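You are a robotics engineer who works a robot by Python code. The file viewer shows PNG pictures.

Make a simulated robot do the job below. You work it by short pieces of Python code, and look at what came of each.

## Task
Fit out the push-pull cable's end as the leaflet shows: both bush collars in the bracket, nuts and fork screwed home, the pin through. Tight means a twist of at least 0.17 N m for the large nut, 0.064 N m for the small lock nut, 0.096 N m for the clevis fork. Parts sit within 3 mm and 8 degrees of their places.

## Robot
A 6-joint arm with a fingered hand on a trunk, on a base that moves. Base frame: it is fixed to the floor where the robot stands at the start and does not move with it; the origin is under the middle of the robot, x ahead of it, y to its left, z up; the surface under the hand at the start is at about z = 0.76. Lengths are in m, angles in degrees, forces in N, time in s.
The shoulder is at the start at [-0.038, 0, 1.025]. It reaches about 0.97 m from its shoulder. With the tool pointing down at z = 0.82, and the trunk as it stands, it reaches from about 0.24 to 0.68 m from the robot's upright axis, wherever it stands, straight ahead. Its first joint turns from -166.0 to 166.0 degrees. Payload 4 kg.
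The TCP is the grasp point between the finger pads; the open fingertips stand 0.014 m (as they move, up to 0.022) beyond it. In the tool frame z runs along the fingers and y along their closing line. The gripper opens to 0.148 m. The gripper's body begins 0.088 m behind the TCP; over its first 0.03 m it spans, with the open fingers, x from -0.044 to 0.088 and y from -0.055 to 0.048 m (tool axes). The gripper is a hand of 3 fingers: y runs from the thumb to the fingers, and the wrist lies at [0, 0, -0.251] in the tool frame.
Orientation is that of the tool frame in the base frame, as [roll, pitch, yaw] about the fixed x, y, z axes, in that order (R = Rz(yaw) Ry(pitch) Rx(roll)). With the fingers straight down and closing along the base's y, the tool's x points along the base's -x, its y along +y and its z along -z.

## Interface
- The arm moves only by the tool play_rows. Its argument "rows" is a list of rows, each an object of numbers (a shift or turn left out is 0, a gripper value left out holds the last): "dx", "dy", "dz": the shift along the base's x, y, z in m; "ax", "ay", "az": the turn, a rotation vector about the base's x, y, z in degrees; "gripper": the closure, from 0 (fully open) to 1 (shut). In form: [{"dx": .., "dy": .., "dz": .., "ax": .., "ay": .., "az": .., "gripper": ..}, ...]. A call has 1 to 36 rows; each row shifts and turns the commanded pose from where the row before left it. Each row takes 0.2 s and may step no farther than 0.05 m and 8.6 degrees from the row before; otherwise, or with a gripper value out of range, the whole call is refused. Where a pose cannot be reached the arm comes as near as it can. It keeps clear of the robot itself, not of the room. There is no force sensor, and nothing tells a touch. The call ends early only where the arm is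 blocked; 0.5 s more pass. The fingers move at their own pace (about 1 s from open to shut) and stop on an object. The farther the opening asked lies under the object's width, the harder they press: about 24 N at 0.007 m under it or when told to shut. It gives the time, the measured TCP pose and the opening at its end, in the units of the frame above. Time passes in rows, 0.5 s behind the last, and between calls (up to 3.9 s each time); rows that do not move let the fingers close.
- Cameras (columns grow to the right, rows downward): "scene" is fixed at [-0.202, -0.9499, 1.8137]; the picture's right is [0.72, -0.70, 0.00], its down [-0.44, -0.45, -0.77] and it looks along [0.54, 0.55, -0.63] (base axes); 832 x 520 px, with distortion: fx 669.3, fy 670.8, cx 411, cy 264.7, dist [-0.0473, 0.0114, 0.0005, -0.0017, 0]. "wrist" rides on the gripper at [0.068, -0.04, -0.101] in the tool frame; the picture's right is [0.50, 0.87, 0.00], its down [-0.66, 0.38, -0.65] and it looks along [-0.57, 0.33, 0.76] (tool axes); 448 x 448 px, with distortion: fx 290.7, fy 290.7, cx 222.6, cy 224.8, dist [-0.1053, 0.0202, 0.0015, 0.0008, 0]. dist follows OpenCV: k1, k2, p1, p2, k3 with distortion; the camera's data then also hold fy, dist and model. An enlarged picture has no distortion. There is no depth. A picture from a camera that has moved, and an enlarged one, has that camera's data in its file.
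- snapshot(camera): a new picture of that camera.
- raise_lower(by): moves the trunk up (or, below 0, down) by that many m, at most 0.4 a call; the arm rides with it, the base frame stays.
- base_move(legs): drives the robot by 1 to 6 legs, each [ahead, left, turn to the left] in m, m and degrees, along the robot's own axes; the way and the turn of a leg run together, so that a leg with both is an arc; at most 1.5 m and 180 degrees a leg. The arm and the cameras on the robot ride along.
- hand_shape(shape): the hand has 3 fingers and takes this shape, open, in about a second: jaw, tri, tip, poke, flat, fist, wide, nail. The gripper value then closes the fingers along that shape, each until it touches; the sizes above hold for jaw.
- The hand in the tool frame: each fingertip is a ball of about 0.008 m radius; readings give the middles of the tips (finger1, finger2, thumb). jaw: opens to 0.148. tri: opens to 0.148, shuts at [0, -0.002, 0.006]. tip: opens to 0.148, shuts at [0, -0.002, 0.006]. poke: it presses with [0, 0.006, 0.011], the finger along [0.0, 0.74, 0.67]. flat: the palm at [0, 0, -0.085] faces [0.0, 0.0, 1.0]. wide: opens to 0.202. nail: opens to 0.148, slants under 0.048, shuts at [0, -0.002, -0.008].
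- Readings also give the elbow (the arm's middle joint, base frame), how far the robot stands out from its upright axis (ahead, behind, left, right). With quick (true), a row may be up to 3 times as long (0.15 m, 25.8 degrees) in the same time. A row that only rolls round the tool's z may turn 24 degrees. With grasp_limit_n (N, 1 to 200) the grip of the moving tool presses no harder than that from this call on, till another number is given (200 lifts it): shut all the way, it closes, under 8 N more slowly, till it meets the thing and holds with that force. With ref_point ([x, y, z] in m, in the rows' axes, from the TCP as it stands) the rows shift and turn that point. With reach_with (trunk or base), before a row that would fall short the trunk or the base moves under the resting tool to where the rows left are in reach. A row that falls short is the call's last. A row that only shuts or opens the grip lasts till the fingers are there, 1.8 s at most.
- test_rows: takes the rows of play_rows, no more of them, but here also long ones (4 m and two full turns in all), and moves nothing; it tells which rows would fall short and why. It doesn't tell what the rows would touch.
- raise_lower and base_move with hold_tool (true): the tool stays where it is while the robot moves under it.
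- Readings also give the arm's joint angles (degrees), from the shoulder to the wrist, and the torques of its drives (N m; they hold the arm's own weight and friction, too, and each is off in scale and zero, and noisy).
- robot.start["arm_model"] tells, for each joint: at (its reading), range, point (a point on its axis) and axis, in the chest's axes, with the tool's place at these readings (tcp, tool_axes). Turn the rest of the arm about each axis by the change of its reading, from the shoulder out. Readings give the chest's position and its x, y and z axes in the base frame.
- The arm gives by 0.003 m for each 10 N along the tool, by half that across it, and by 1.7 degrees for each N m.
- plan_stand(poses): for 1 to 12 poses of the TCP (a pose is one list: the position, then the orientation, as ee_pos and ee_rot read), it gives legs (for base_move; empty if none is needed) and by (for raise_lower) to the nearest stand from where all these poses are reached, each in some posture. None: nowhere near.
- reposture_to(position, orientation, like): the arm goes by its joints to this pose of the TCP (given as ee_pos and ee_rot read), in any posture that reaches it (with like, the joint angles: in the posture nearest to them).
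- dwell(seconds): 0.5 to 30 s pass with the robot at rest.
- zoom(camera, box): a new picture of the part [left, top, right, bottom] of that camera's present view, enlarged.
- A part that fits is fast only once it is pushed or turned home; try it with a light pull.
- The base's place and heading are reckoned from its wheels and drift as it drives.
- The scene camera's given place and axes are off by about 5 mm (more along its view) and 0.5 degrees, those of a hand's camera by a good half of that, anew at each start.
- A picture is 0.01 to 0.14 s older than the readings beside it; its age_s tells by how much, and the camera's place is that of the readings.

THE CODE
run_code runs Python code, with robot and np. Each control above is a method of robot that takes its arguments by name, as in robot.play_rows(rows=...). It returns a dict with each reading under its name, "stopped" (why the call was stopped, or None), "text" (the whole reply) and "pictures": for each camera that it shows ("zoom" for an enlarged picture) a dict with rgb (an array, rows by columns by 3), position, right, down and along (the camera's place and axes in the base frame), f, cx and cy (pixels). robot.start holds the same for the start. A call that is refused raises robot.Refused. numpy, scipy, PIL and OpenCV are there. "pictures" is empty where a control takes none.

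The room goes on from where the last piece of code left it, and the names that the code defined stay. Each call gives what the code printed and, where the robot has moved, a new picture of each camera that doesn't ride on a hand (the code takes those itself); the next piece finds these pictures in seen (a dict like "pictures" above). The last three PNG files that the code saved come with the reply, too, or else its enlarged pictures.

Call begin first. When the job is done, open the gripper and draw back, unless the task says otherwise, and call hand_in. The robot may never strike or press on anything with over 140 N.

Request:
begin()

```text
The code runs in /workdir/runs/start0.
time: 0.0
ee_pos: [0.3451, 0.0034, 1.1221]
ee_rot: [-179.9, 0.0, -180.0]
grip_width: 0.148
shape: jaw
fingertips: [[0.0711, 0.041, 0.0061], [-0.0711, 0.0412, 0.0064], [0.0007, -0.0823, 0.0065]]
joint angles: [-0.6, -10.9, 0.0, 100.8, -0.1, 79.4, -89.4]
joint torques: [0.27, -8.84, 0.06, -6.99, 0.08, 0.03, -0.08]
elbow: [-0.0019, -0.0007, 1.3984]
trunk travel left (down, up): [-0.175, 0.142]
robot x, y, heading: [-0.0014, -0.0033, -0.2]
stands out: [0.428, 0.313, 0.354, 0.26]
chest position: [-0.0681, 0.0003, 1.0305]
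chest axes: [[0.9823, 0.0, -0.1875], [0.0, 1.0, 0.0], [0.1875, 0.0, 0.9823]]
at 0 s; pictures: scene
```

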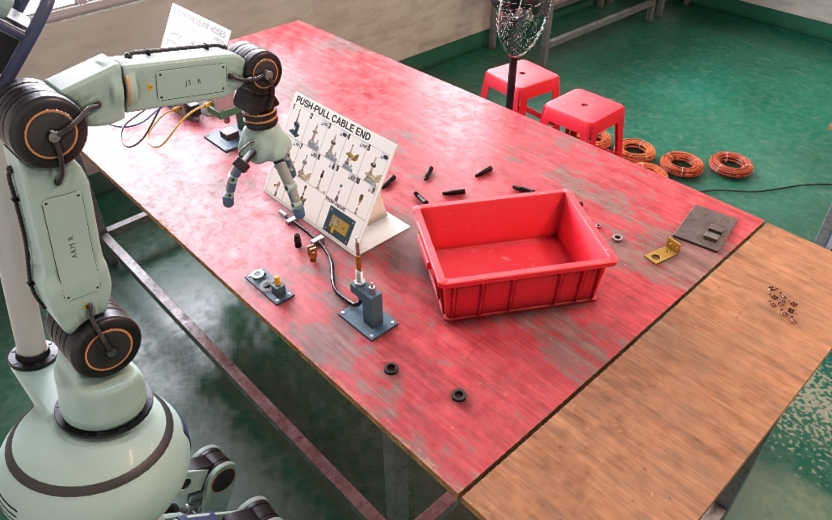

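```python
from PIL import Image
import cv2
def sv(p,name):
    Image.fromarray(np.asarray(p['rgb']).astype(np.uint8)).save(name)
r=robot.zoom(camera='scene',box=[255,85,415,255]); sv(r['pictures']['zoom'],'a.png'); print(r['text'])
r=robot.zoom(camera='scene',box=[230,200,410,350]); sv(r['pictures']['zoom'],'b.png')
r=robot.snapshot(camera='wrist'); sv(r['pictures']['wrist'],'c.png'); print(r['text'])
print(robot.start.keys()); print(robot.start['arm_model'])
```

```text
3.04 times; it has an f, cx and cy of its own
taken
dict_keys(['stopped', 'text', 'time', 'ee_pos', 'ee_rot', 'grip_width', 'shape', 'fingertips', 'joint angles', 'joint torques', 'elbow', 'trunk travel left (down, up)', 'robot x, y, heading', 'stands out', 'chest position', 'chest axes', 'pictures', 'arm_model'])
{'at': [-0.61, -10.95, 0.0, 100.77, -0.12, 79.37, -89.38], 'range': [[-164.0, 164.0], [-84.0, 118.0], [0.0, 0.0], [2.0, 147.0], [-164.0, 164.0], [-115.0, 115.0], [-172.0, 172.0]], 'point': [[0.03, 0.0, -0.1675], [0.03, 0.0, 0.0], [0.0087, -0.0002, 0.1103], [-0.0038, -0.0004, 0.3748], [0.1067, 0.0008, 0.4132], [0.3417, 0.0033, 0.4139], [0.3548, 0.0033, 0.3452]], 'axis': [[0.0, 0.0, -1.0], [-0.0106, 0.9999, 0.0], [0.0, 0.0, 0.0], [-0.0106, 0.9999, 0.0], [0.9999, 0.0106, 0.0031], [-0.0106, 0.9999, -0.0021], [0.1876, 0.0, -0.9822]], 'slides': [False, False, False, False, False, False, False], 'tcp': [0.3887, 0.0033, 0.1677], 'tool_axes': [[-0.9822, 0.0, -0.1876], [0.0, 1.0, 0.0], [0.1876, 0.0, -0.9822]]}
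at 0 s; pictures: a.png, b.png, c.png
```

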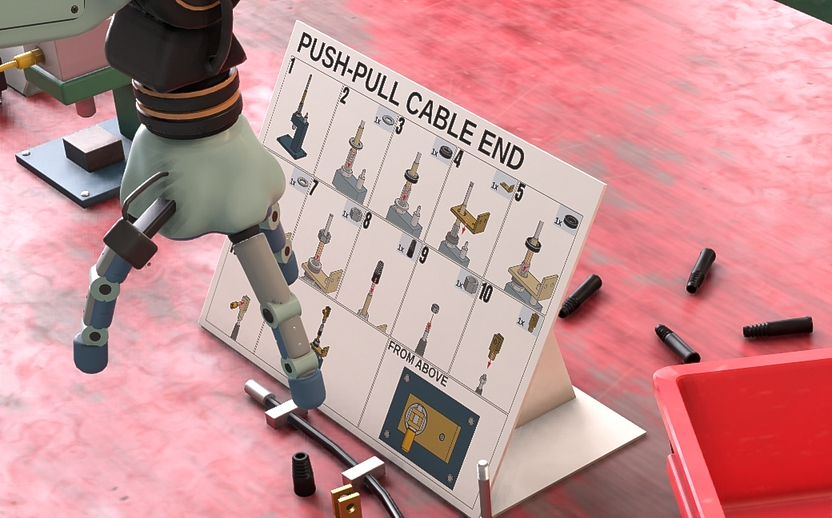

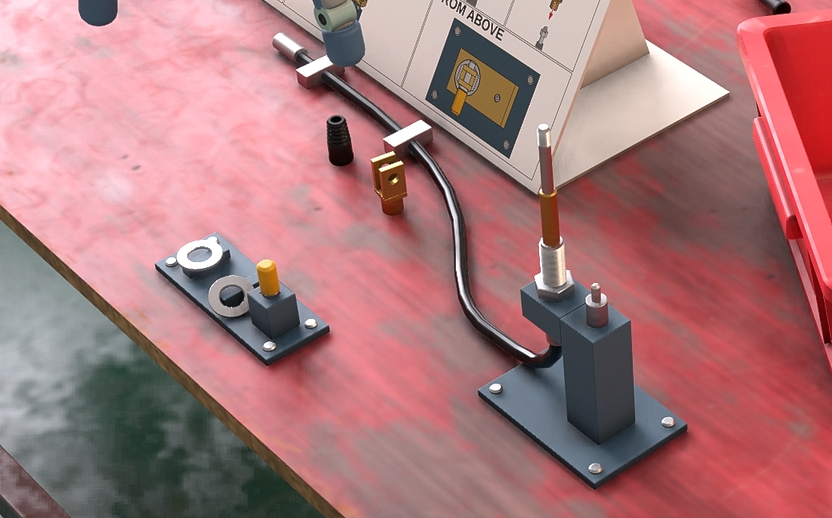

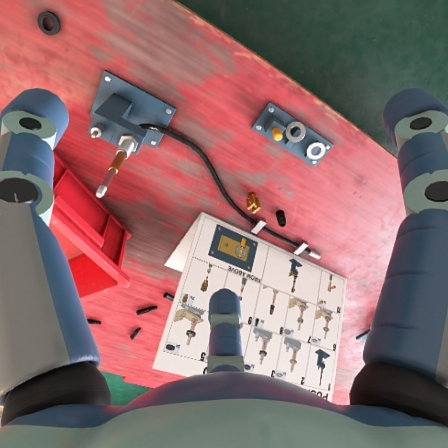

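```python
r=robot.zoom(camera='scene',box=[285,100,365,180]); sv(r['pictures']['zoom'],'a.png'); print(r['text'])
r=robot.zoom(camera='scene',box=[320,125,400,205]); sv(r['pictures']['zoom'],'b.png')
r=robot.zoom(camera='wrist',box=[150,200,350,400]); sv(r['pictures']['zoom'],'c.png'); print(r['text'])
print({k:v for k,v in r['pictures']['zoom'].items() if k!='rgb'})
print({k:v for k,v in robot.start['pictures']['scene'].items() if k!='rgb'})
```

```text
6.45 times; it has an f, cx and cy of its own
2.13 times; it has an f, cx and cy of its own
{'position': array([ 0.2764, -0.0362,  1.2239]), 'right': array([-0.4998,  0.8661,  0.0025]), 'down': array([0.657 , 0.3771, 0.6528]), 'along': array([ 0.5646,  0.3279, -0.7575]), 'f': 618.2, 'cx': 161.5, 'cy': 54.1, 'age_s': 0.038}
{'position': array([-0.202 , -0.9499,  1.8137]), 'right': array([ 0.7166, -0.6975,  0.    ]), 'down': array([-0.4427, -0.4549, -0.7727]), 'along': array([ 0.5389,  0.5538, -0.6347]), 'f': 669.3, 'cx': 411.0, 'cy': 264.7, 'fy': 670.8, 'dist': array([-0.0473,  0.0114,  0.0005, -0.0017,  0.    ]), 'model': 'radial', 'age_s': 0.101}
at 0 s; pictures: a.png, b.png, c.png
```

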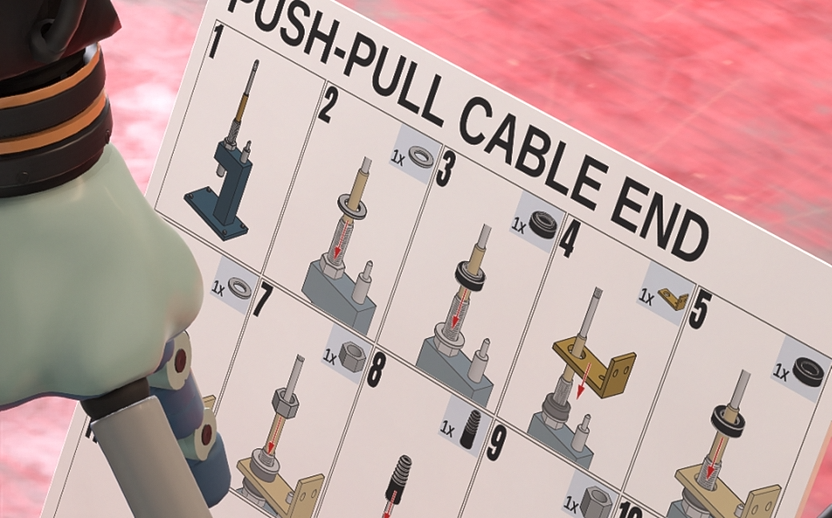

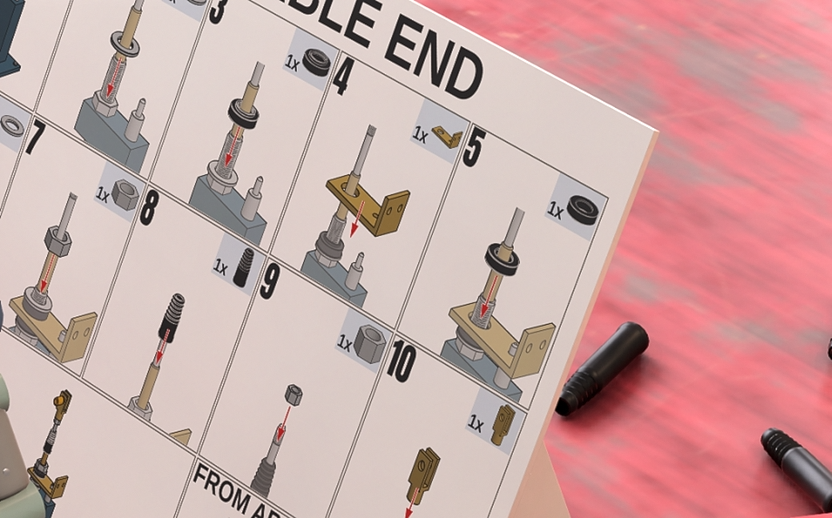

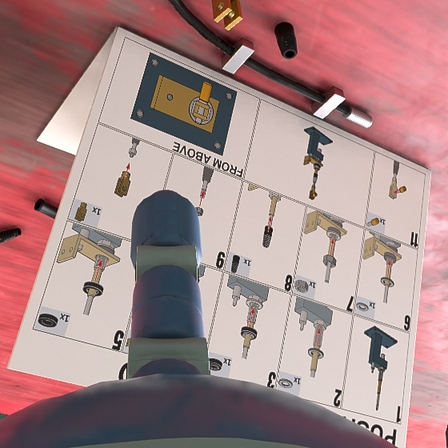

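```python
r=robot.zoom(camera='scene',box=[580,190,740,290]); sv(r['pictures']['zoom'],'a.png'); print(r['text'])
r=robot.zoom(camera='scene',box=[365,340,485,415]); sv(r['pictures']['zoom'],'b.png')
r=robot.zoom(camera='scene',box=[230,235,340,305]); sv(r['pictures']['zoom'],'c.png')
```

```text
5.07 times; it has an f, cx and cy of its own
at 0 s; pictures: a.png, b.png, c.png
```

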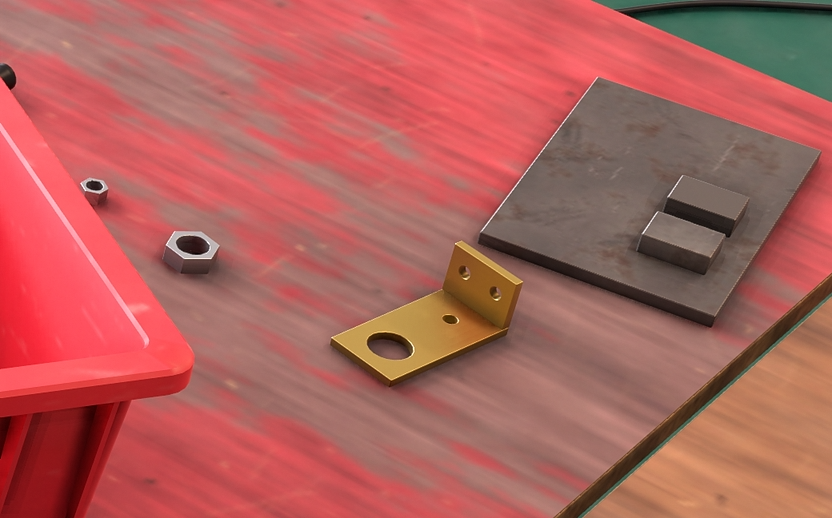

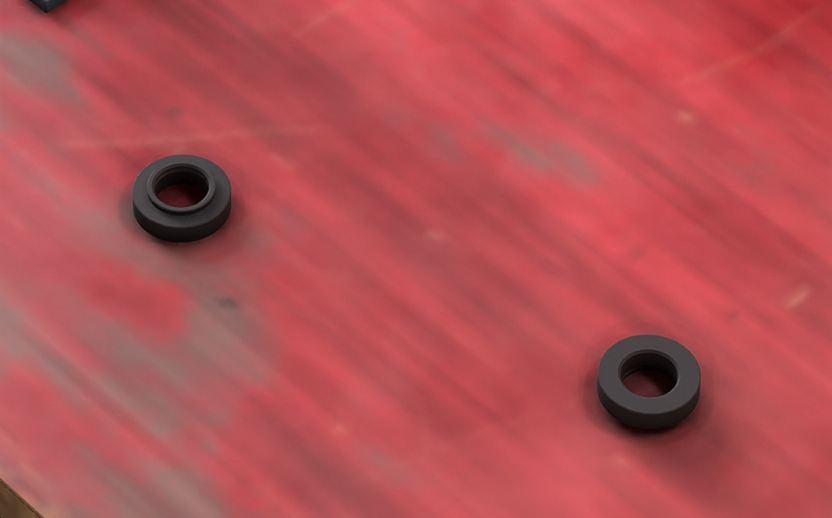

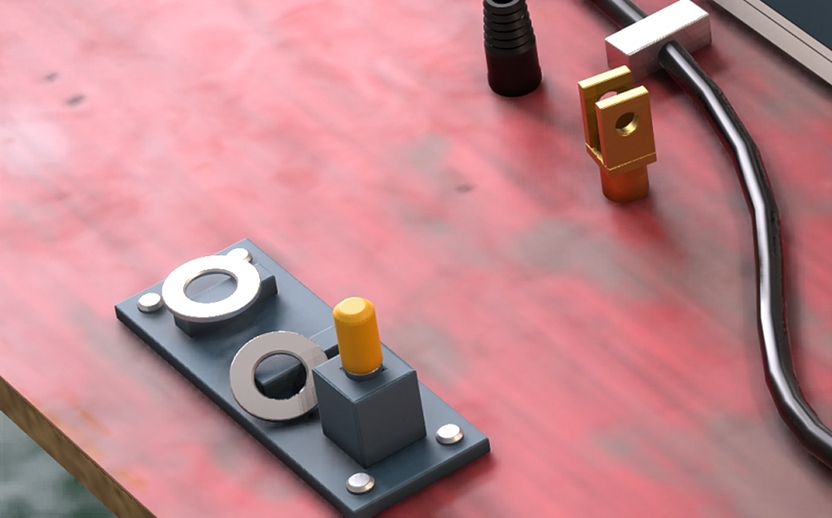

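```python
from scipy.spatial.transform import Rotation as Rot
from scipy.optimize import least_squares
np.set_printoptions(precision=4,suppress=True,linewidth=160)
def ray(p,u,v):
    fx=p['f']; fy=p.get('fy',fx)
    if 'dist' in p:
        K=np.array([[fx,0,p['cx']],[0,fy,p['cy']],[0,0,1.]])
        x,y=cv2.undistortPointsIter(np.array([[[u,v]]],float),K,np.array(p['dist'],float),None,None,(3,50,1e-9))[0,0]
    else:
        x=(u-p['cx'])/fx; y=(v-p['cy'])/fy
    d=x*np.array(p['right'])+y*np.array(p['down'])+np.array(p['along'])
    return np.array(p['position']),d/np.linalg.norm(d)
def onz(p,u,v,z):
    o,d=ray(p,u,v); return o+d*(z-o[2])/d[2]
def proj(p,X):
    X=np.atleast_2d(X)-np.array(p['position'])
    Rm=np.array([p['right'],p['down'],p['along']])
    c=X@Rm.T; x=c[:,0]/c[:,2]; y=c[:,1]/c[:,2]
    if 'dist' in p:
        k1,k2,p1,p2,k3=p['dist']; r2=x*x+y*y; k=1+k1*r2+k2*r2**2+k3*r2**3
        x,y=x*k+2*p1*x*y+p2*(r2+2*x*x), y*k+p1*(r2+2*y*y)+2*p2*x*y
    return np.squeeze(np.stack([p['f']*x+p['cx'],p.get('fy',p['f'])*y+p['cy']],1))
def tri(obs):
    A=np.zeros((3,3));b=np.zeros(3);rs=[]
    for p,u,v in obs:
        o,d=ray(p,u,v); M=np.eye(3)-np.outer(d,d); A+=M;b+=M@o; rs.append((o,M))
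    X=np.linalg.solve(A,b)
    return X,[round(float(np.linalg.norm(M@(X-o)))*1000,2) for o,M in rs]
S0=robot.start['pictures']['scene']
for n,(u,v) in dict(bushU=(391,369),bushD=(459,396),nutL=(618,238),nutS=(598,226),brk=(660,255),wash1=(258,274),wash2=(267,286),pin=(278,290),boot=(298,246),fork=(313,261),stand=(370,320),leafL=(265,192),leafR=(356,256),binA=(445,320),binB=(596,300),tabcorner=(462,494),tab2=(767,222),tab3=(90,160)).items():
    print(n,onz(S0,u,v,0.765))
W0=robot.snapshot(camera='wrist')['pictures']['wrist']
print({k:v for k,v in W0.items() if k!='rgb'})
print('rodtip',tri([(S0,357.5,238),(W0,100,193)]))
print('bushU',tri([(S0,391,367),(W0,49,22)]))
print('wash1',tri([(S0,258,274),(W0,315,151)]))
print('pin',tri([(S0,277.5,277),(W0,276,137)]))
```

```text
bushU [ 0.4212 -0.25    0.765 ]
bushD [ 0.4697 -0.3972  0.765 ]
nutL [ 1.1523 -0.3333  0.765 ]
nutS [ 1.1596 -0.2667  0.765 ]
brk [ 1.1678 -0.4473  0.765 ]
wash1 [0.3972 0.1991 0.765 ]
wash2 [0.3874 0.147  0.765 ]
pin [0.3978 0.117  0.765 ]
boot [0.5338 0.2206 0.765 ]
fork [0.5239 0.1455 0.765 ]
stand [ 0.4865 -0.1105  0.765 ]
leafL [0.6176 0.4889 0.765 ]
leafR [0.6135 0.0859 0.765 ]
binA [ 0.607  -0.2279  0.765 ]
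binB [ 0.9074 -0.4283  0.765 ]
tabcorner [ 0.3126 -0.5494  0.765 ]
tab2 [ 1.5108 -0.5799  0.765 ]
tab3 [0.3337 1.0199 0.765 ]
{'position': array([ 0.2764, -0.0362,  1.2239]), 'right': array([-0.4998,  0.8661,  0.0025]), 'down': array([0.657 , 0.3771, 0.6528]), 'along': array([ 0.5646,  0.3279, -0.7575]), 'f': 290.7, 'cx': 222.6, 'cy': 224.8, 'fy': 290.7, 'dist': array([-0.1053,  0.0202,  0.0015,  0.0008,  0.    ]), 'model': 'radial', 'age_s': 0.038}
rodtip (array([ 0.5017, -0.064 ,  0.9605]), [1.22, 1.22])
bushU (array([ 0.4271, -0.2371,  0.7517]), [5.17, 5.17])
wash1 (array([0.4024, 0.2237, 0.7461]), [6.75, 6.75])
pin (array([0.4035, 0.1303, 0.7917]), [5.47, 5.47])
at 0 s; pictures: none, as the robot has not moved
```

```python
import time
for n,(u,v) in dict(woodR1=(690,519),woodR2=(831,372),woodfar=(831,247),far2=(298,20),near=(82,150),near2=(481,519)).items():
    print(n,onz(S0,u,v,0.755))
for n,(u,v) in dict(coil1=(730,166),coil2=(682,166),coil3=(636,151),coil4=(652,172),cord=(760,189),cord2=(703,191),leg=(545,68),leg2=(625,20),wall=(400,62)).items():
    print(n,onz(S0,u,v,0.0))
print('stool',onz(S0,585,107,0.45),onz(S0,522,76,0.45))
for pose in ([1.16,-0.33,0.76,180,0,180],[1.16,-0.33,0.76,180,0,0]):
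    print(robot.plan_stand(poses=[pose]))
print(robot.test_rows(rows=[dict(dx=0.81,dy=-0.33,dz=-0.35)])['text'])
print(robot.test_rows(rows=[dict(dx=0.81,dy=-0.33,dz=-0.33,ay=-70)])['text'])
r=robot.zoom(camera='scene',box=[440,0,832,245]); sv(r['pictures']['zoom'],'a.png')
r=robot.zoom(camera='scene',box=[0,270,400,520]); sv(r['pictures']['zoom'],'b.png')
r=robot.zoom(camera='scene',box=[432,270,832,520]); sv(r['pictures']['zoom'],'c.png')
```

```text
woodR1 [ 0.5617 -0.8556  0.755 ]
woodR2 [ 1.0872 -0.9051  0.755 ]
woodfar [ 1.5405 -0.7444  0.755 ]
far2 [1.5487 1.5841 0.755 ]
near [0.3469 1.1181 0.755 ]
near2 [ 0.3054 -0.6009  0.755 ]
coil1 [3.1202 0.0436 0.    ]
coil2 [2.9318 0.2223 0.    ]
coil3 [2.8925 0.4755 0.    ]
coil4 [2.7613 0.3022 0.    ]
cord [ 3.0175 -0.1646  0.    ]
cord2 [2.7872 0.0299 0.    ]
leg [3.4309 1.4923 0.    ]
leg2 [4.6521 1.6248 0.    ]
wall [2.797  2.2382 0.    ]
stool [2.308  0.4954 0.45  ] [2.3675 0.9056 0.45  ]
{'stopped': None, 'text': 'legs: None\nby: None', 'legs': None, 'by': None, 'pictures': {}}
{'stopped': None, 'text': 'legs: None\nby: None', 'legs': None, 'by': None, 'pictures': {}}
would fall short: row 1 (row 1: the arm is stretched; short by 0.596 m and 0.0 degrees; no clear posture reaches the last pose from here; with reach_with the robot looks for a place from which the rows are in reach)
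fingertips at the last pose, as now bent (base frame): [[1.085, -0.286, 0.766], [1.227, -0.286, 0.766], [1.156, -0.409, 0.766]]
would fall short: row 1 (row 1: the arm is stretched; short by 0.387 m and 29.0 degrees; no clear posture reaches the last pose from here; it does with the base 0.45 m ahead and 0.0 to the left; with reach_with the robot looks for a place from which the rows are in reach)
fingertips at the last pose, as now bent (base frame): [[1.137, -0.286, 0.724], [1.186, -0.286, 0.857], [1.161, -0.409, 0.79]]
at 0 s; pictures: scene, a.png, b.png, c.png
```

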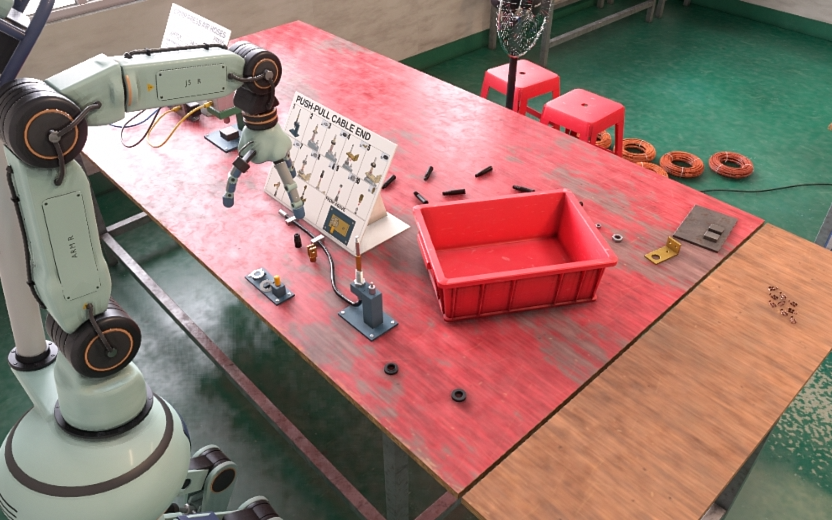

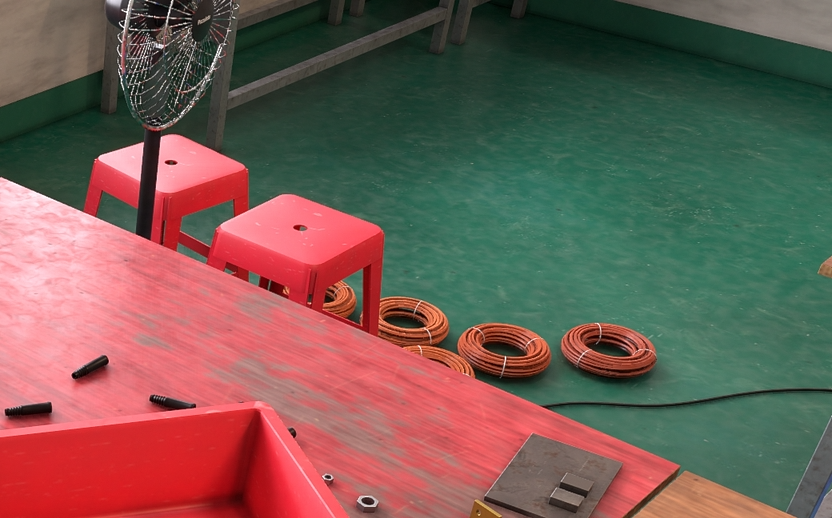

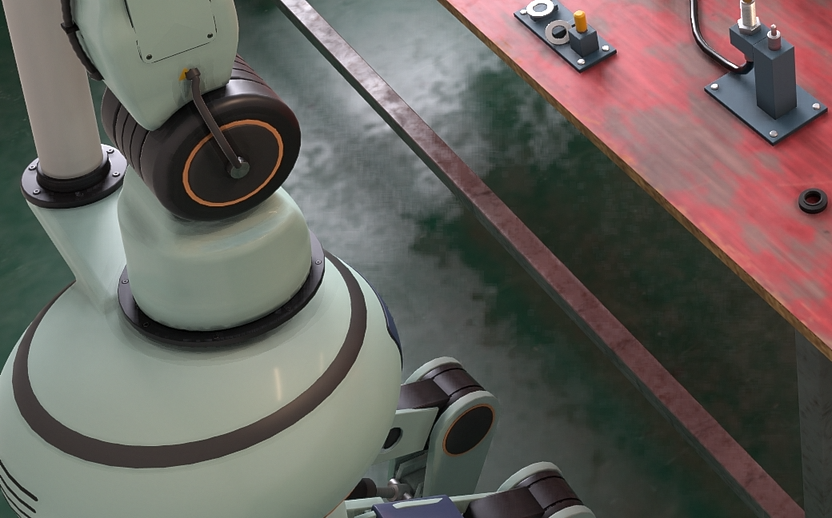

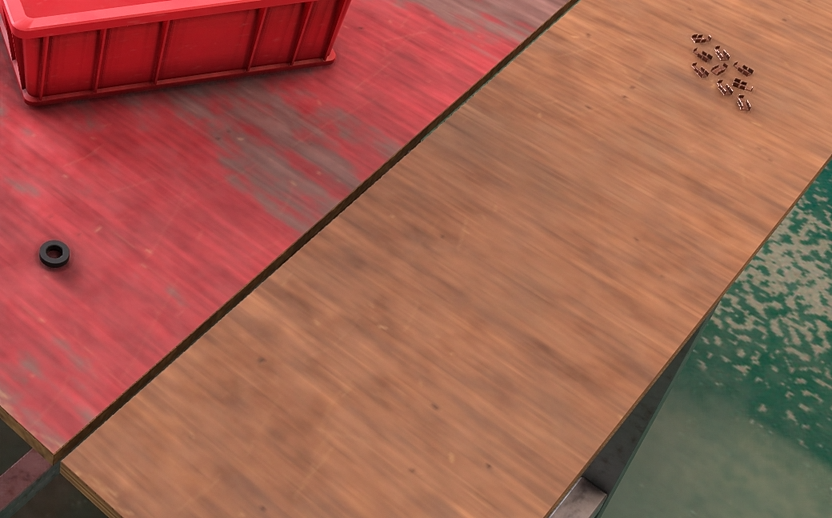

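```python
import pickle,os
R0=np.diag([-1.,1.,-1.])
def Rz(a): return Rot.from_euler('z',a,degrees=True).as_matrix()
def Rx(a): return Rot.from_euler('x',a,degrees=True).as_matrix()
def Ry(a): return Rot.from_euler('y',a,degrees=True).as_matrix()
def RP(psi): return Rz(psi)@R0
ST={'r':robot.start}
def upd(r):
    if 'ee_pos' in r: ST['r']=r
    if r.get('stopped'): print('STOPPED:',r['stopped'])
    return r
def pos(): return np.array(ST['r']['ee_pos'],float)
def rot(): return Rot.from_euler('xyz',ST['r']['ee_rot'],degrees=True).as_matrix()
def status():
    r=ST['r']; print('t',r['time'],'pos',r['ee_pos'],'rot',r['ee_rot'],'grip',r['grip_width'],'q',r['joint angles'],'tau',r['joint torques'])
CMD={'p':pos(),'R':rot()}
def mkrows(dp,rv,step=0.04,astep=8.0,nmin=1):
    n=max(nmin,int(np.ceil(np.linalg.norm(dp)/step-1e-9)),int(np.ceil(np.linalg.norm(rv)/astep-1e-9)))
    return [dict(dx=float(dp[0]/n),dy=float(dp[1]/n),dz=float(dp[2]/n),ax=float(rv[0]/n),ay=float(rv[1]/n),az=float(rv[2]/n)) for i in range(n)]
def play(rows,**kw):
    for i in range(0,len(rows),36):
        r=upd(robot.play_rows(rows=rows[i:i+36],**kw))
        if r.get('stopped'): print(r['text']); break
    return r
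def rel(dp=(0,0,0),rv=(0,0,0),step=0.04,astep=8.0,**kw):
    return play(mkrows(np.array(dp,float),np.array(rv,float),step,astep),**kw)
def wsnap():
    p=robot.snapshot(camera='wrist')['pictures']['wrist']; p['tp']=pos(); p['tR']=rot(); return p
r=rel((0.1,-0.06,-0.03)); print(r['text']); print(r['pictures'].keys())
r=rel((0,0,0)); status()
p=wsnap(); sv(p,'a.png'); print({k:v for k,v in p.items() if k!='rgb'})
print(p['tR'].T@(p['position']-p['tp']), np.array([p['right'],p['down'],p['along']])@p['tR'])
```

```text
time: 1.3
ee_pos: [0.4452, -0.0584, 1.0905]
ee_rot: [180.0, -0.2, 180.0]
grip_width: 0.148
shape: jaw
fingertips: [[0.0711, 0.041, 0.0061], [-0.0711, 0.0412, 0.0064], [0.0007, -0.0823, 0.0065]]
joint angles: [7.9, 5.5, 0.0, 85.5, 1.6, 78.4, -98.1]
joint torques: [0.09, -13.71, 0.04, -6.82, -0.08, 0.05, -0.01]
elbow: [0.1036, -0.0109, 1.3737]
joints allow a turn about the tool's z of: [270.0, -70.0]
trunk travel left (down, up): [-0.175, 0.142]
robot x, y, heading: [-0.0014, -0.0033, -0.2]
stands out: [0.527, 0.313, 0.354, 0.26]
chest position: [-0.0682, 0.0003, 1.0305]
chest axes: [[0.9823, 0.0, -0.1873], [0.0, 1.0, -0.0001], [0.1873, 0.0001, 0.9823]]
dict_keys([])
t 1.6 pos [0.4452, -0.0582, 1.0905] rot [180.0, 0.1, -180.0] grip 0.148 q [7.9, 5.4, 0.0, 85.7, 1.5, 78.2, -98.1] tau [0.32, -14.29, 0.09, -6.82, 0.0, -0.03, -0.02]
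{'position': array([ 0.3762, -0.097 ,  1.1922]), 'right': array([-0.5002,  0.8659,  0.0003]), 'down': array([0.6552, 0.3783, 0.6539]), 'along': array([ 0.5661,  0.3273, -0.7566]), 'f': 290.7, 'cx': 222.6, 'cy': 224.8, 'fy': 290.7, 'dist': array([-0.1053,  0.0202,  0.0015,  0.0008,  0.    ]), 'model': 'radial', 'age_s': 0.017, 'tp': array([ 0.4452, -0.0582,  1.0905]), 'tR': array([[-1.    , -0.    ,  0.0017],
       [-0.    ,  1.    ,  0.    ],
       [-0.0017,  0.    , -1.    ]])}
[ 0.0688 -0.0388 -0.1018] [[ 0.5002  0.8659 -0.0012]
 [-0.6563  0.3783 -0.6528]
 [-0.5648  0.3273  0.7576]]
at 2 s; pictures: scene, a.png
```

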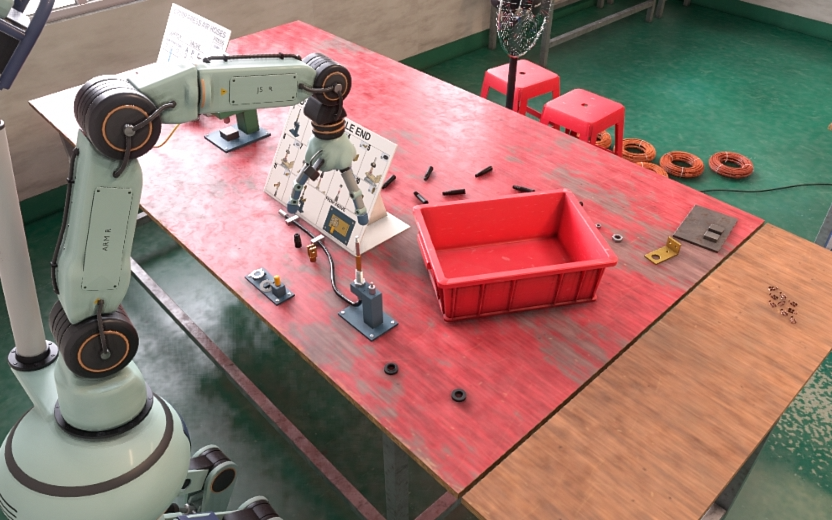

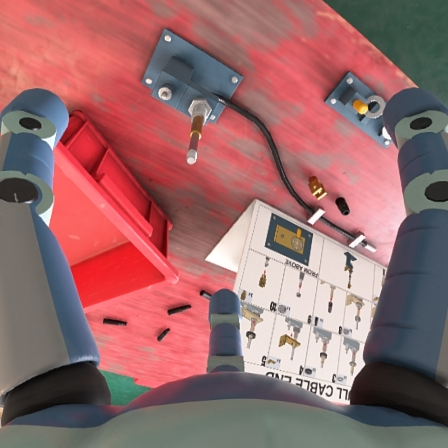

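```python
print('leaf top',tri([(S0,397,145),(W0,153,371)]))
def goto(p=None,R=None,step=0.04,astep=8.0,tol=0.0007,atol=0.3,it=2,**kw):
    p=pos() if p is None else np.array(p,float); R=rot() if R is None else R
    for k in range(it+1):
        dp=p-pos(); rv=Rot.from_matrix(R@rot().T).as_rotvec(degrees=True)
        if k>0 and np.linalg.norm(dp)<tol and np.linalg.norm(rv)<atol: break
        if k>0 and (np.linalg.norm(dp)>0.01 or np.linalg.norm(rv)>3): print('goto: far off',dp,rv); break
        r=play(mkrows(dp,rv,step,astep)+[dict(dx=0.0)],**kw)
        if r.get('stopped'): return r
    return ST['r']
def wz(box):
    p=robot.zoom(camera='wrist',box=[int(b) for b in box])['pictures']['zoom']; p['tp']=pos(); p['tR']=rot(); return p
def tiles(n=3,y1=448):
    s=448//n; out=[]
    for j in range(n):
        for i in range(n):
            if j*s<y1: out.append(wz([i*s,j*s,(i+1)*s,(j+1)*s]))
    return out
t0=time.time()
CAL=[]
T=tiles(); print(time.time()-t0)
for t in T: print(t['rgb'].shape,t['f'],t['cx'],t['cy'],t['along'])
CAL.append(dict(T=T,w=wsnap()))
goto((0.47,-0.10,1.05),RP(50)); status()
CAL.append(dict(T=tiles(),w=wsnap()))
goto((0.50,-0.02,1.06),RP(-10)); status()
CAL.append(dict(T=tiles(),w=wsnap()))
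sv(CAL[-1]['T'][1],'a.png');sv(CAL[-1]['w'],'b.png')
```

```text
leaf top (array([0.7831, 0.1131, 1.0103]), [7.46, 7.46])
9.414549350738525
(448, 448, 3) 729.1 634.7 641.0 [ 0.5661  0.3273 -0.7566]
(448, 448, 3) 783.7 221.9 654.0 [ 0.5661  0.3273 -0.7566]
(448, 448, 3) 732.9 -191.6 642.1 [ 0.5661  0.3273 -0.7566]
(448, 448, 3) 786.7 648.6 228.9 [ 0.5661  0.3273 -0.7566]
(448, 448, 3) 861.0 221.4 228.1 [ 0.5661  0.3273 -0.7566]
(448, 448, 3) 790.6 -206.6 228.9 [ 0.5661  0.3273 -0.7566]
(448, 448, 3) 740.2 637.9 -187.5 [ 0.5661  0.3273 -0.7566]
(448, 448, 3) 795.6 221.7 -201.5 [ 0.5661  0.3273 -0.7566]
(448, 448, 3) 745.6 -196.0 -189.5 [ 0.5661  0.3273 -0.7566]
t 4.8 pos [0.4697, -0.0997, 1.0501] rot [179.9, 0.1, -130.2] grip 0.148 q [12.6, 11.3, 0.0, 83.9, 2.5, 74.3, -152.8] tau [0.98, -15.54, 0.06, -7.21, 0.06, 0.07, -0.05]
t 8.0 pos [0.5003, -0.0179, 1.0614] rot [179.9, -0.5, 170.2] grip 0.148 q [2.3, 14.6, 0.0, 76.7, 0.6, 78.3, -82.6] tau [0.39, -16.03, 0.0, -7.51, 0.02, 0.1, -0.05]
at 8 s; pictures: scene, a.png, b.png
```

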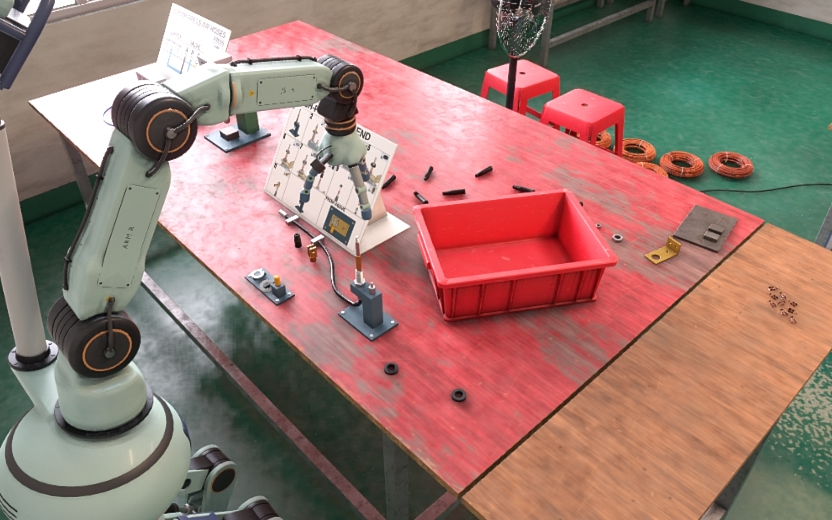

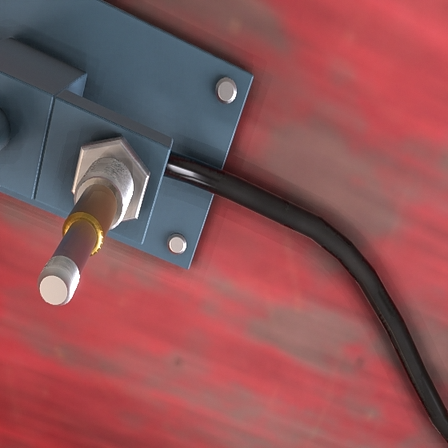

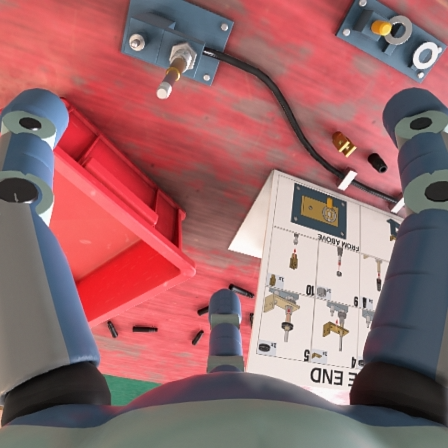

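```python
def calview(p,R):
    goto(p,R,it=0); robot.dwell(seconds=0.5); rel((0,0,0)); status()
    CAL.append(dict(T=tiles(y1=290),w=wsnap()))
calview((0.45,-0.04,1.04),RP(-60))
calview((0.47,-0.08,1.05),RP(-120))
calview((0.47,-0.05,1.06),RP(-180))
calview((0.48,-0.04,1.06),RP(-235))
calview((0.42,-0.10,1.05),RP(-150))
calview((0.40,-0.10,1.05),RP(-75)@Rx(0))
calview((0.44,-0.08,1.04),RP(0)@Rot.from_rotvec(np.array([0.5,0.866,0])*20,degrees=True).as_matrix())
sv(CAL[-1]['w'],'b.png');sv(CAL[-4]['w'],'a.png')
```

```text
t 10.6 pos [0.452, -0.0421, 1.0391] rot [179.9, 0.1, 120.0] grip 0.148 q [5.6, 7.3, 0.0, 91.4, 1.0, 70.4, -35.8] tau [0.28, -13.94, -0.03, -7.09, 0.09, 0.1, -0.01]
t 13.4 pos [0.4695, -0.0802, 1.0498] rot [180.0, -0.1, 60.0] grip 0.148 q [10.2, 10.7, 0.0, 84.9, 2.0, 73.9, 19.5] tau [1.08, -15.5, 0.31, -6.96, 0.11, 0.04, -0.07]
t 16.1 pos [0.4702, -0.0486, 1.0602] rot [-179.9, 0.2, -0.2] grip 0.148 q [6.3, 9.7, 0.0, 84.1, 1.2, 75.5, 83.7] tau [0.53, -14.83, 0.22, -7.25, 0.11, 0.03, -0.04]
t 18.6 pos [0.4814, -0.0413, 1.0603] rot [179.9, 0.4, -54.6] grip 0.148 q [5.2, 11.4, 0.0, 81.6, 1.2, 76.5, 139.2] tau [0.61, -15.58, 0.09, -7.3, 0.1, 0.0, -0.1]
t 21.9 pos [0.4179, -0.0987, 1.05] rot [-180.0, -0.2, 29.7] grip 0.148 q [14.2, 3.3, 0.0, 95.5, 3.0, 70.5, 45.5] tau [0.81, -13.16, 0.17, -7.06, 0.09, 0.04, -0.01]
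t 25.3 pos [0.4009, -0.0994, 1.0517] rot [179.9, -0.2, 105.0] grip 0.148 q [14.9, 0.9, 0.0, 98.5, 3.1, 70.0, -30.8] tau [0.71, -12.11, -0.14, -6.97, 0.08, 0.08, 0.0]
t 28.4 pos [0.4392, -0.0792, 1.0388] rot [-169.8, -17.1, 178.6] grip 0.148 q [4.3, 17.3, 0.0, 78.5, -10.3, 89.9, -92.9] tau [0.66, -16.83, 0.06, -6.71, -0.15, 0.4, -0.01]
at 28 s; pictures: scene, b.png, a.png
```

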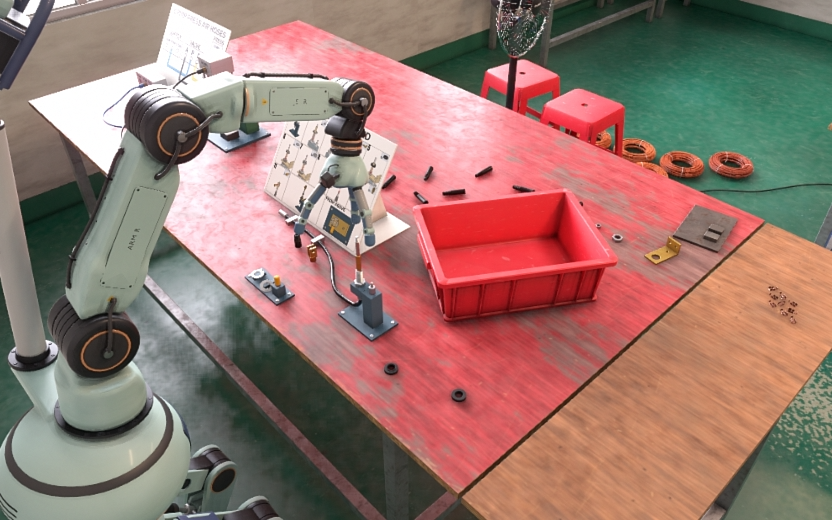

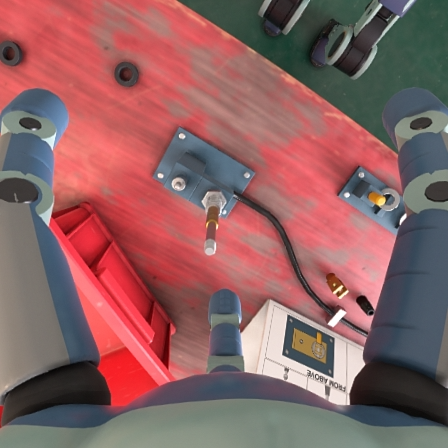

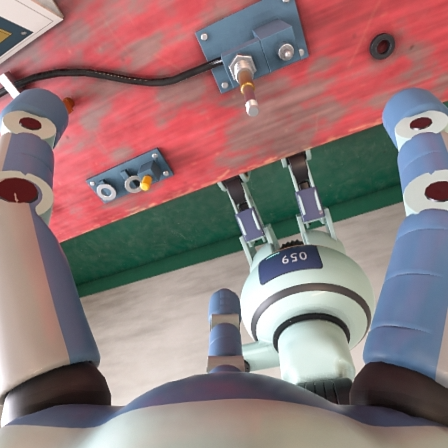

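```python
pickle.dump(CAL,open('cal.pkl','wb'))
sift=cv2.SIFT_create(nfeatures=1500,contrastThreshold=0.012)
hm=np.zeros((448,448),np.uint8)
for poly in ([(0,80),(70,80),(75,200),(110,360),(200,365),(203,283),(247,283),(250,365),(352,355),(378,80),(448,80),(448,448),(0,448)],):
    cv2.fillPoly(hm,[np.array(poly,np.int32)],1)
def camR(p):
    M=np.array([p['right'],p['down'],p['along']]).T
    U,_,Vt=np.linalg.svd(M); return U@Vt
def feats(view):
    xy=[];ds=[]
    for t in view['T']:
        g=cv2.cvtColor(np.asarray(t['rgb']).astype(np.uint8),cv2.COLOR_RGB2BGR)[:,:,1]
        k,d=sift.detectAndCompute(g,None)
        if d is None: continue
        uv=np.array([q.pt for q in k]); n=(uv-[t['cx'],t['cy']])/t['f']
        X=np.array(t['position'])+np.c_[n,np.ones(len(n))]@camR(t).T
        w=np.atleast_2d(proj(view['w'],X)); wi=np.clip(np.round(w).astype(int),0,447)
        ok=hm[wi[:,1],wi[:,0]]==0
        d=np.sqrt(d/(d.sum(1,keepdims=True)+1e-9))
        xy.append(n[ok]);ds.append(d[ok])
    return np.concatenate(xy),np.concatenate(ds).astype(np.float32)
FE=[feats(v) for v in CAL]; print([len(f[0]) for f in FE])
def match(i,j,V,FE):
    bf=cv2.BFMatcher(); m=bf.knnMatch(FE[i][1],FE[j][1],k=2)
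    m=[(a.queryIdx,a.trainIdx) for a,b in m if a.distance<0.8*b.distance]
    out=[]
    for a,b in m:
        o1,o2=np.array(V[i]['w']['position']),np.array(V[j]['w']['position'])
        d1=camR(V[i]['w'])@np.r_[FE[i][0][a],1]; d2=camR(V[j]['w'])@np.r_[FE[j][0][b],1]
        s=np.linalg.lstsq(np.c_[d1,-d2],o2-o1,rcond=None)[0]
        e=np.linalg.norm(o1+s[0]*d1-o2-s[1]*d2); X=(o1+s[0]*d1+o2+s[1]*d2)/2
        if e<0.012 and s.min()>0.1 and 0.70<X[2]<1.05 and s.max()<0.9: out.append((i,j,*FE[i][0][a],*FE[j][0][b]))
    return out
M=[]
for i in range(len(CAL)):
    row=[]
    for j in range(i+1,len(CAL)):
        m=match(i,j,CAL,FE); M+=m; row.append(len(m))
    print(i,row)
M=np.array(M)
```

```text
[1592, 1636, 1484, 904, 768, 1071, 1082, 927, 788, 896]
0 [184, 361, 92, 36, 47, 69, 29, 69, 193]
1 [96, 42, 38, 67, 96, 44, 38, 115]
2 [100, 38, 36, 52, 26, 52, 104]
3 [88, 65, 43, 58, 166, 104]
4 [110, 42, 140, 97, 79]
5 [147, 122, 66, 84]
6 [62, 49, 102]
7 [86, 90]
8 [101]
9 []
at 28 s; pictures: none, as the robot has not moved
```

```python
NV=len(CAL)
Rn=np.array([camR(v['w']) for v in CAL]); On=np.array([v['w']['position'] for v in CAL],float)
I=M[:,0].astype(int);J=M[:,1].astype(int); A=np.c_[M[:,2:4],np.ones(len(M))];B=np.c_[M[:,4:6],np.ones(len(M))]
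def cams(x):
    dR=Rot.from_rotvec(x[:3]).as_matrix(); v=x[6:].reshape(NV,6)
    Rv=Rot.from_rotvec(v[:,:3]).as_matrix()
    Rc=Rv@Rn@dR; Oc=On+Rn@x[3:6]+v[:,3:]
    # view rotation is about the TCP
    tp=np.array([c['w']['tp'] for c in CAL]); Oc=tp+np.einsum('nij,nj->ni',Rv,On+Rn@x[3:6]-tp)+v[:,3:]
    return Rc,Oc
def epi(x,sel):
    Rc,Oc=cams(x); d1=np.einsum('nij,nj->ni',Rc[I[sel]],A[sel]); d2=np.einsum('nij,nj->ni',Rc[J[sel]],B[sel])
    d1/=np.linalg.norm(d1,axis=1)[:,None]; d2/=np.linalg.norm(d2,axis=1)[:,None]
    b=Oc[J[sel]]-Oc[I[sel]]; n1=np.cross(b,d1); n2=np.cross(b,d2)
    e=np.einsum('ni,ni->n',n1,d2)/np.sqrt((n1**2).sum(1)+(n2**2).sum(1))
    return e,d1,d2,Oc
def res(x,sel,sc):
    e=epi(x,sel)[0]/sc
    e=np.sign(e)*np.sqrt(np.log1p(e*e))*0.7
    v=x[6:].reshape(NV,6)
    return np.r_[e,x[:3]/np.radians(0.4),x[3:6]/0.004,(v[:,:3]/np.radians(0.1)).ravel(),(v[:,3:]/0.0003).ravel()]
x=np.zeros(6+6*NV); sel=np.ones(len(M),bool)
for sc in (0.008,0.003,0.001,0.0007):
    s=least_squares(res,x,args=(sel,sc),x_scale=0.001); x=s.x
    e=epi(x,sel)[0]; print(sc,np.median(abs(e))*800,np.degrees(x[:3]),x[3:6]*1000)
print(np.c_[np.degrees(x[6:].reshape(NV,6)[:,:3]),x[6:].reshape(NV,6)[:,3:]*1000])
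cov=np.linalg.inv(s.jac.T@s.jac); print('sd',np.degrees(np.sqrt(np.diag(cov))[:3]),np.sqrt(np.diag(cov))[3:6]*1000)
e,d1,d2,Oc=epi(x,sel); ok=abs(e)<0.001; P=[]
for k in np.where(ok)[0]:
    if d1[k]@d2[k]>np.cos(np.radians(10)): continue
    sk=np.linalg.lstsq(np.c_[d1[k],-d2[k]],Oc[J[k]]-Oc[I[k]],rcond=None)[0]; P.append(Oc[I[k]]+sk[0]*d1[k])
P=np.array(P); h,ed=np.histogram(P[:,2],np.arange(0.73,0.78,0.001)); print(list(zip(np.round(ed,3),h)))
XCAL=x.copy()
```

```text
0.008 0.4205485786077951 [0.1893 0.2468 0.02  ] [-1.8982  1.864  -0.678 ]
0.003 0.33219260369104464 [0.1769 0.2419 0.0404] [-1.9652  1.529  -0.8216]
0.001 0.28637742984987835 [0.1606 0.2524 0.011 ] [-1.9446  1.2856 -1.0826]
0.0007 0.27912865452478464 [0.1568 0.2553 0.0034] [-1.9357  1.2648 -1.1252]
[[ 0.0099 -0.0109 -0.0099 -0.2816 -0.1833 -0.4943]
 [-0.0649  0.0166 -0.0279 -0.0566  0.1968 -0.4157]
 [ 0.069  -0.1502  0.0501  0.8265  0.3627  0.1827]
 [ 0.0292  0.0842  0.0997 -0.3058 -0.3683  0.5425]
 [ 0.008  -0.0422 -0.0107  0.2201  0.1662 -0.0383]
 [-0.0312 -0.0122 -0.0541 -0.3334 -0.0726 -0.0018]
 [ 0.0167  0.0964 -0.0402  0.0359 -0.3438 -0.5438]
 [ 0.0217 -0.0937  0.0372  0.3092  0.1605  0.5135]
 [-0.0173  0.1025 -0.0561 -0.4588 -0.0562 -0.237 ]
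 [-0.0583 -0.0304  0.0494  0.0443  0.138   0.4921]]
sd [0.0393 0.0896 0.108 ] [0.2286 0.6985 0.8764]
[(np.float64(0.73), np.int64(0)), (np.float64(0.731), np.int64(0)), (np.float64(0.732), np.int64(0)), (np.float64(0.733), np.int64(0)), (np.float64(0.734), np.int64(0)), (np.float64(0.735), np.int64(0)), (np.float64(0.736), np.int64(0)), (np.float64(0.737), np.int64(0)), (np.float64(0.738), np.int64(0)), (np.float64(0.739), np.int64(0)), (np.float64(0.74), np.int64(0)), (np.float64(0.741), np.int64(0)), (np.float64(0.742), np.int64(0)), (np.float64(0.743), np.int64(0)), (np.float64(0.744), np.int64(0)), (np.float64(0.745), np.int64(0)), (np.float64(0.746), np.int64(0)), (np.float64(0.747), np.int64(1)), (np.float64(0.748), np.int64(2)), (np.float64(0.749), np.int64(1)), (np.float64(0.75), np.int64(0)), (np.float64(0.751), np.int64(0)), (np.float64(0.752), np.int64(4)), (np.float64(0.753), np.int64(5)), (np.float64(0.754), np.int64(6)), (np.float64(0.755), np.int64(21)), (np.float64(0.756), np.int64(34)), (np.float64(0.757), np.int64(166)), (np.float64(0.758), np.int64(586)), (np.float64(0.759), np.int64(375)), (np.float64(0.76), np.int64(97)), (np.float64(0.761), np.int64(29)), (np.float64(0.762), np.int64(33)), (np.float64(0.763), np.int64(25)), (np.float64(0.764), np.int64(33)), (np.float64(0.765), np.int64(39)), (np.float64(0.766), np.int64(19)), (np.float64(0.767), np.int64(18)), (np.float64(0.768), np.int64(6)), (np.float64(0.769), np.int64(5)), (np.float64(0.77), np.int64(6)), (np.float64(0.771), np.int64(5)), (np.float64(0.772), np.int64(7)), (np.float64(0.773), np.int64(2)), (np.float64(0.774), np.int64(11)), (np.float64(0.775), np.int64(10)), (np.float64(0.776), np.int64(3)), (np.float64(0.777), np.int64(1)), (np.float64(0.778), np.int64(0)), (np.float64(0.779),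 np.int64(0))]
at 28 s; pictures: none, as the robot has not moved
```

```python
HE={'r':XCAL[:3].copy(),'t':XCAL[3:6].copy()}
def fix(p):
    if p.get('fixed'): return p
    q=dict(p); Rn_=camR(p); Rc=Rn_@Rot.from_rotvec(HE['r']).as_matrix()
    q['raw']=(np.array(p['position']),Rn_)
    q['position']=np.array(p['position'])+Rn_@HE['t']; q['right'],q['down'],q['along']=Rc.T; q['fixed']=True
    return q
def W(): return fix(wsnap())
def Z(box): return fix(wz(box))
def ZA(X,half=40,w=None):
    w=W() if w is None else w
    u,v=proj(w,X); u=np.clip(u,half,448-half); v=np.clip(v,half,448-half)
    return Z([round(u-half),round(v-half),round(u+half),round(v+half)])
def img(p): return np.ascontiguousarray(np.asarray(p['rgb']).astype(np.uint8))
def grid(p,k=2,step=50,marks=None):
    a=cv2.resize(img(p),None,fx=k,fy=k,interpolation=cv2.INTER_CUBIC)
    h,w=np.asarray(p['rgb']).shape[:2]
    if step:
        for u in range(0,w,step):
            cv2.line(a,(int((u+.5)*k),0),(int((u+.5)*k),8),(0,255,0),1); cv2.putText(a,str(u),(int(u*k)+2,20),0,0.4,(0,255,0),1)
        for v in range(0,h,step):
            cv2.line(a,(0,int((v+.5)*k)),(8,int((v+.5)*k)),(0,255,0),1); cv2.putText(a,str(v),(10,int(v*k)+4),0,0.4,(0,255,0),1)
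    if marks is not None:
        for X in marks:
            uv=np.atleast_2d(proj(p,X))
            for u,v in uv:
                cv2.circle(a,(int(round(((u+.5)*k-.5)*8)),int(round(((v+.5)*k-.5)*8))),8,(0,255,0),-1,cv2.LINE_AA,3)
    return a
def save(a,name): Image.fromarray(a).save(name)
def circ(c,r,n=36,ax=(0,0,1)):
    ax=np.array(ax,float); ax/=np.linalg.norm(ax); e1=np.cross(ax,[0,1,0.01]); e1/=np.linalg.norm(e1); e2=np.cross(ax,e1)
    t=np.linspace(0,2*np.pi,n,endpoint=False); return np.array(c)+r*(np.outer(np.cos(t),e1)+np.outer(np.sin(t),e2))
Rc,Oc=cams(XCAL)
for k,v in enumerate(CAL):
    for t in v['T']+[v['w']]:
        t['position']=Oc[k]; t['right'],t['down'],t['along']=Rc[k].T; t['fixed']=True
def besttile(v,X):
    b=None
    for t in v['T']:
        u,w=proj(t,X); m=min(u,w,447-u,447-w)
        if b is None or m>b[0]: b=(m,t)
    return b[1]
def crop(t,X,h=50,k=4,marks=None):
    u,v=np.round(proj(t,X)).astype(int); a=np.pad(img(t),((h*2,h*2),(h*2,h*2),(0,0)))
    q=dict(t); q['rgb']=a[v+h:v+3*h,u+h:u+3*h]; q['cx']=t['cx']-(u-h); q['cy']=t['cy']-(v-h); return q
tip=np.array([0.5,-0.064,0.96])
CR=[crop(besttile(v,tip),tip,h=50) for v in CAL]
save(np.vstack([np.hstack([grid(c,3,20) for c in CR[:5]]),np.hstack([grid(c,3,20) for c in CR[5:]])]),'a.png')
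```

```text
at 28 s; pictures: a.png
```

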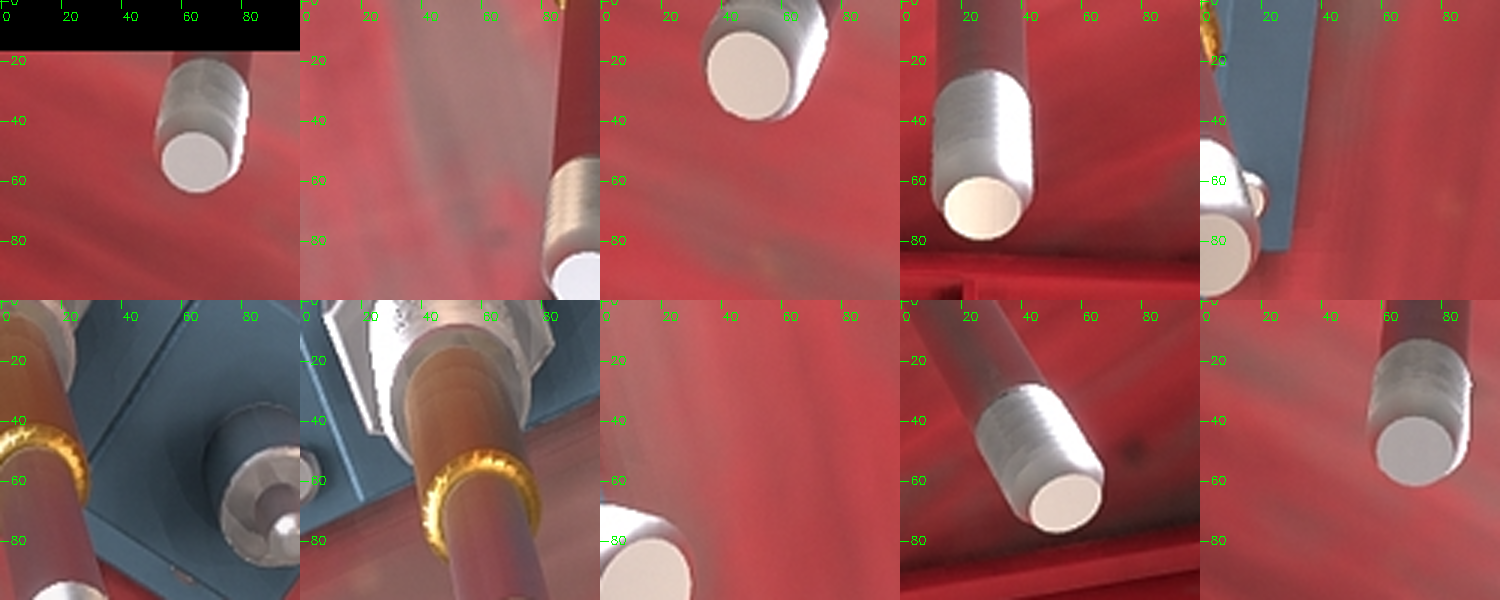

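```python
tip,e=tri([(CR[0],64.3,53.5),(CR[2],49,24.5),(CR[3],27,68.7),(CR[8],54.5,67.5),(CR[9],71,49.8),(CR[7],16,93.5)]); print(tip,e)
CR=[crop(besttile(v,tip),tip,h=40) for v in CAL]
mk=[circ(tip,0.0027,12),tip]
save(np.vstack([np.hstack([grid(c,3,20,mk) for c in CR[:5]]),np.hstack([grid(c,3,20,mk) for c in CR[5:]])]),'a.png')
# side view: tilt the hand so that the camera looks level at the rod
goto((0.42,-0.10,1.02),RP(-30))
status()
Rs=Ry(-35)@RP(-30)
print(robot.test_rows(rows=[dict(dx=0.0,dy=0.035,dz=-0.09,ay=-35)])['text'])
```

```text
[ 0.4872 -0.0636  0.9826] [0.13, 0.29, 0.11, 0.33, 0.15, 0.5]
t 31.3 pos [0.4205, -0.0984, 1.0208] rot [-179.6, -0.2, 150.1] grip 0.148 q [13.6, 5.4, 0.0, 97.7, 2.4, 66.8, -74.5] tau [1.12, -13.2, -0.26, -6.77, 0.06, 0.11, -0.04]
would fall short: row 1 (row 1: the arm can't take that pose from this posture; short by 0.005 m and 2.0 degrees; another posture of the arm reaches the last pose; with reach_with the robot looks for a place from which the rows are in reach)
fingertips at the last pose, as now bent (base frame): [[0.39, 0.007, 0.902], [0.491, -0.064, 0.973], [0.39, -0.135, 0.903]]
at 31 s; pictures: scene, a.png
```

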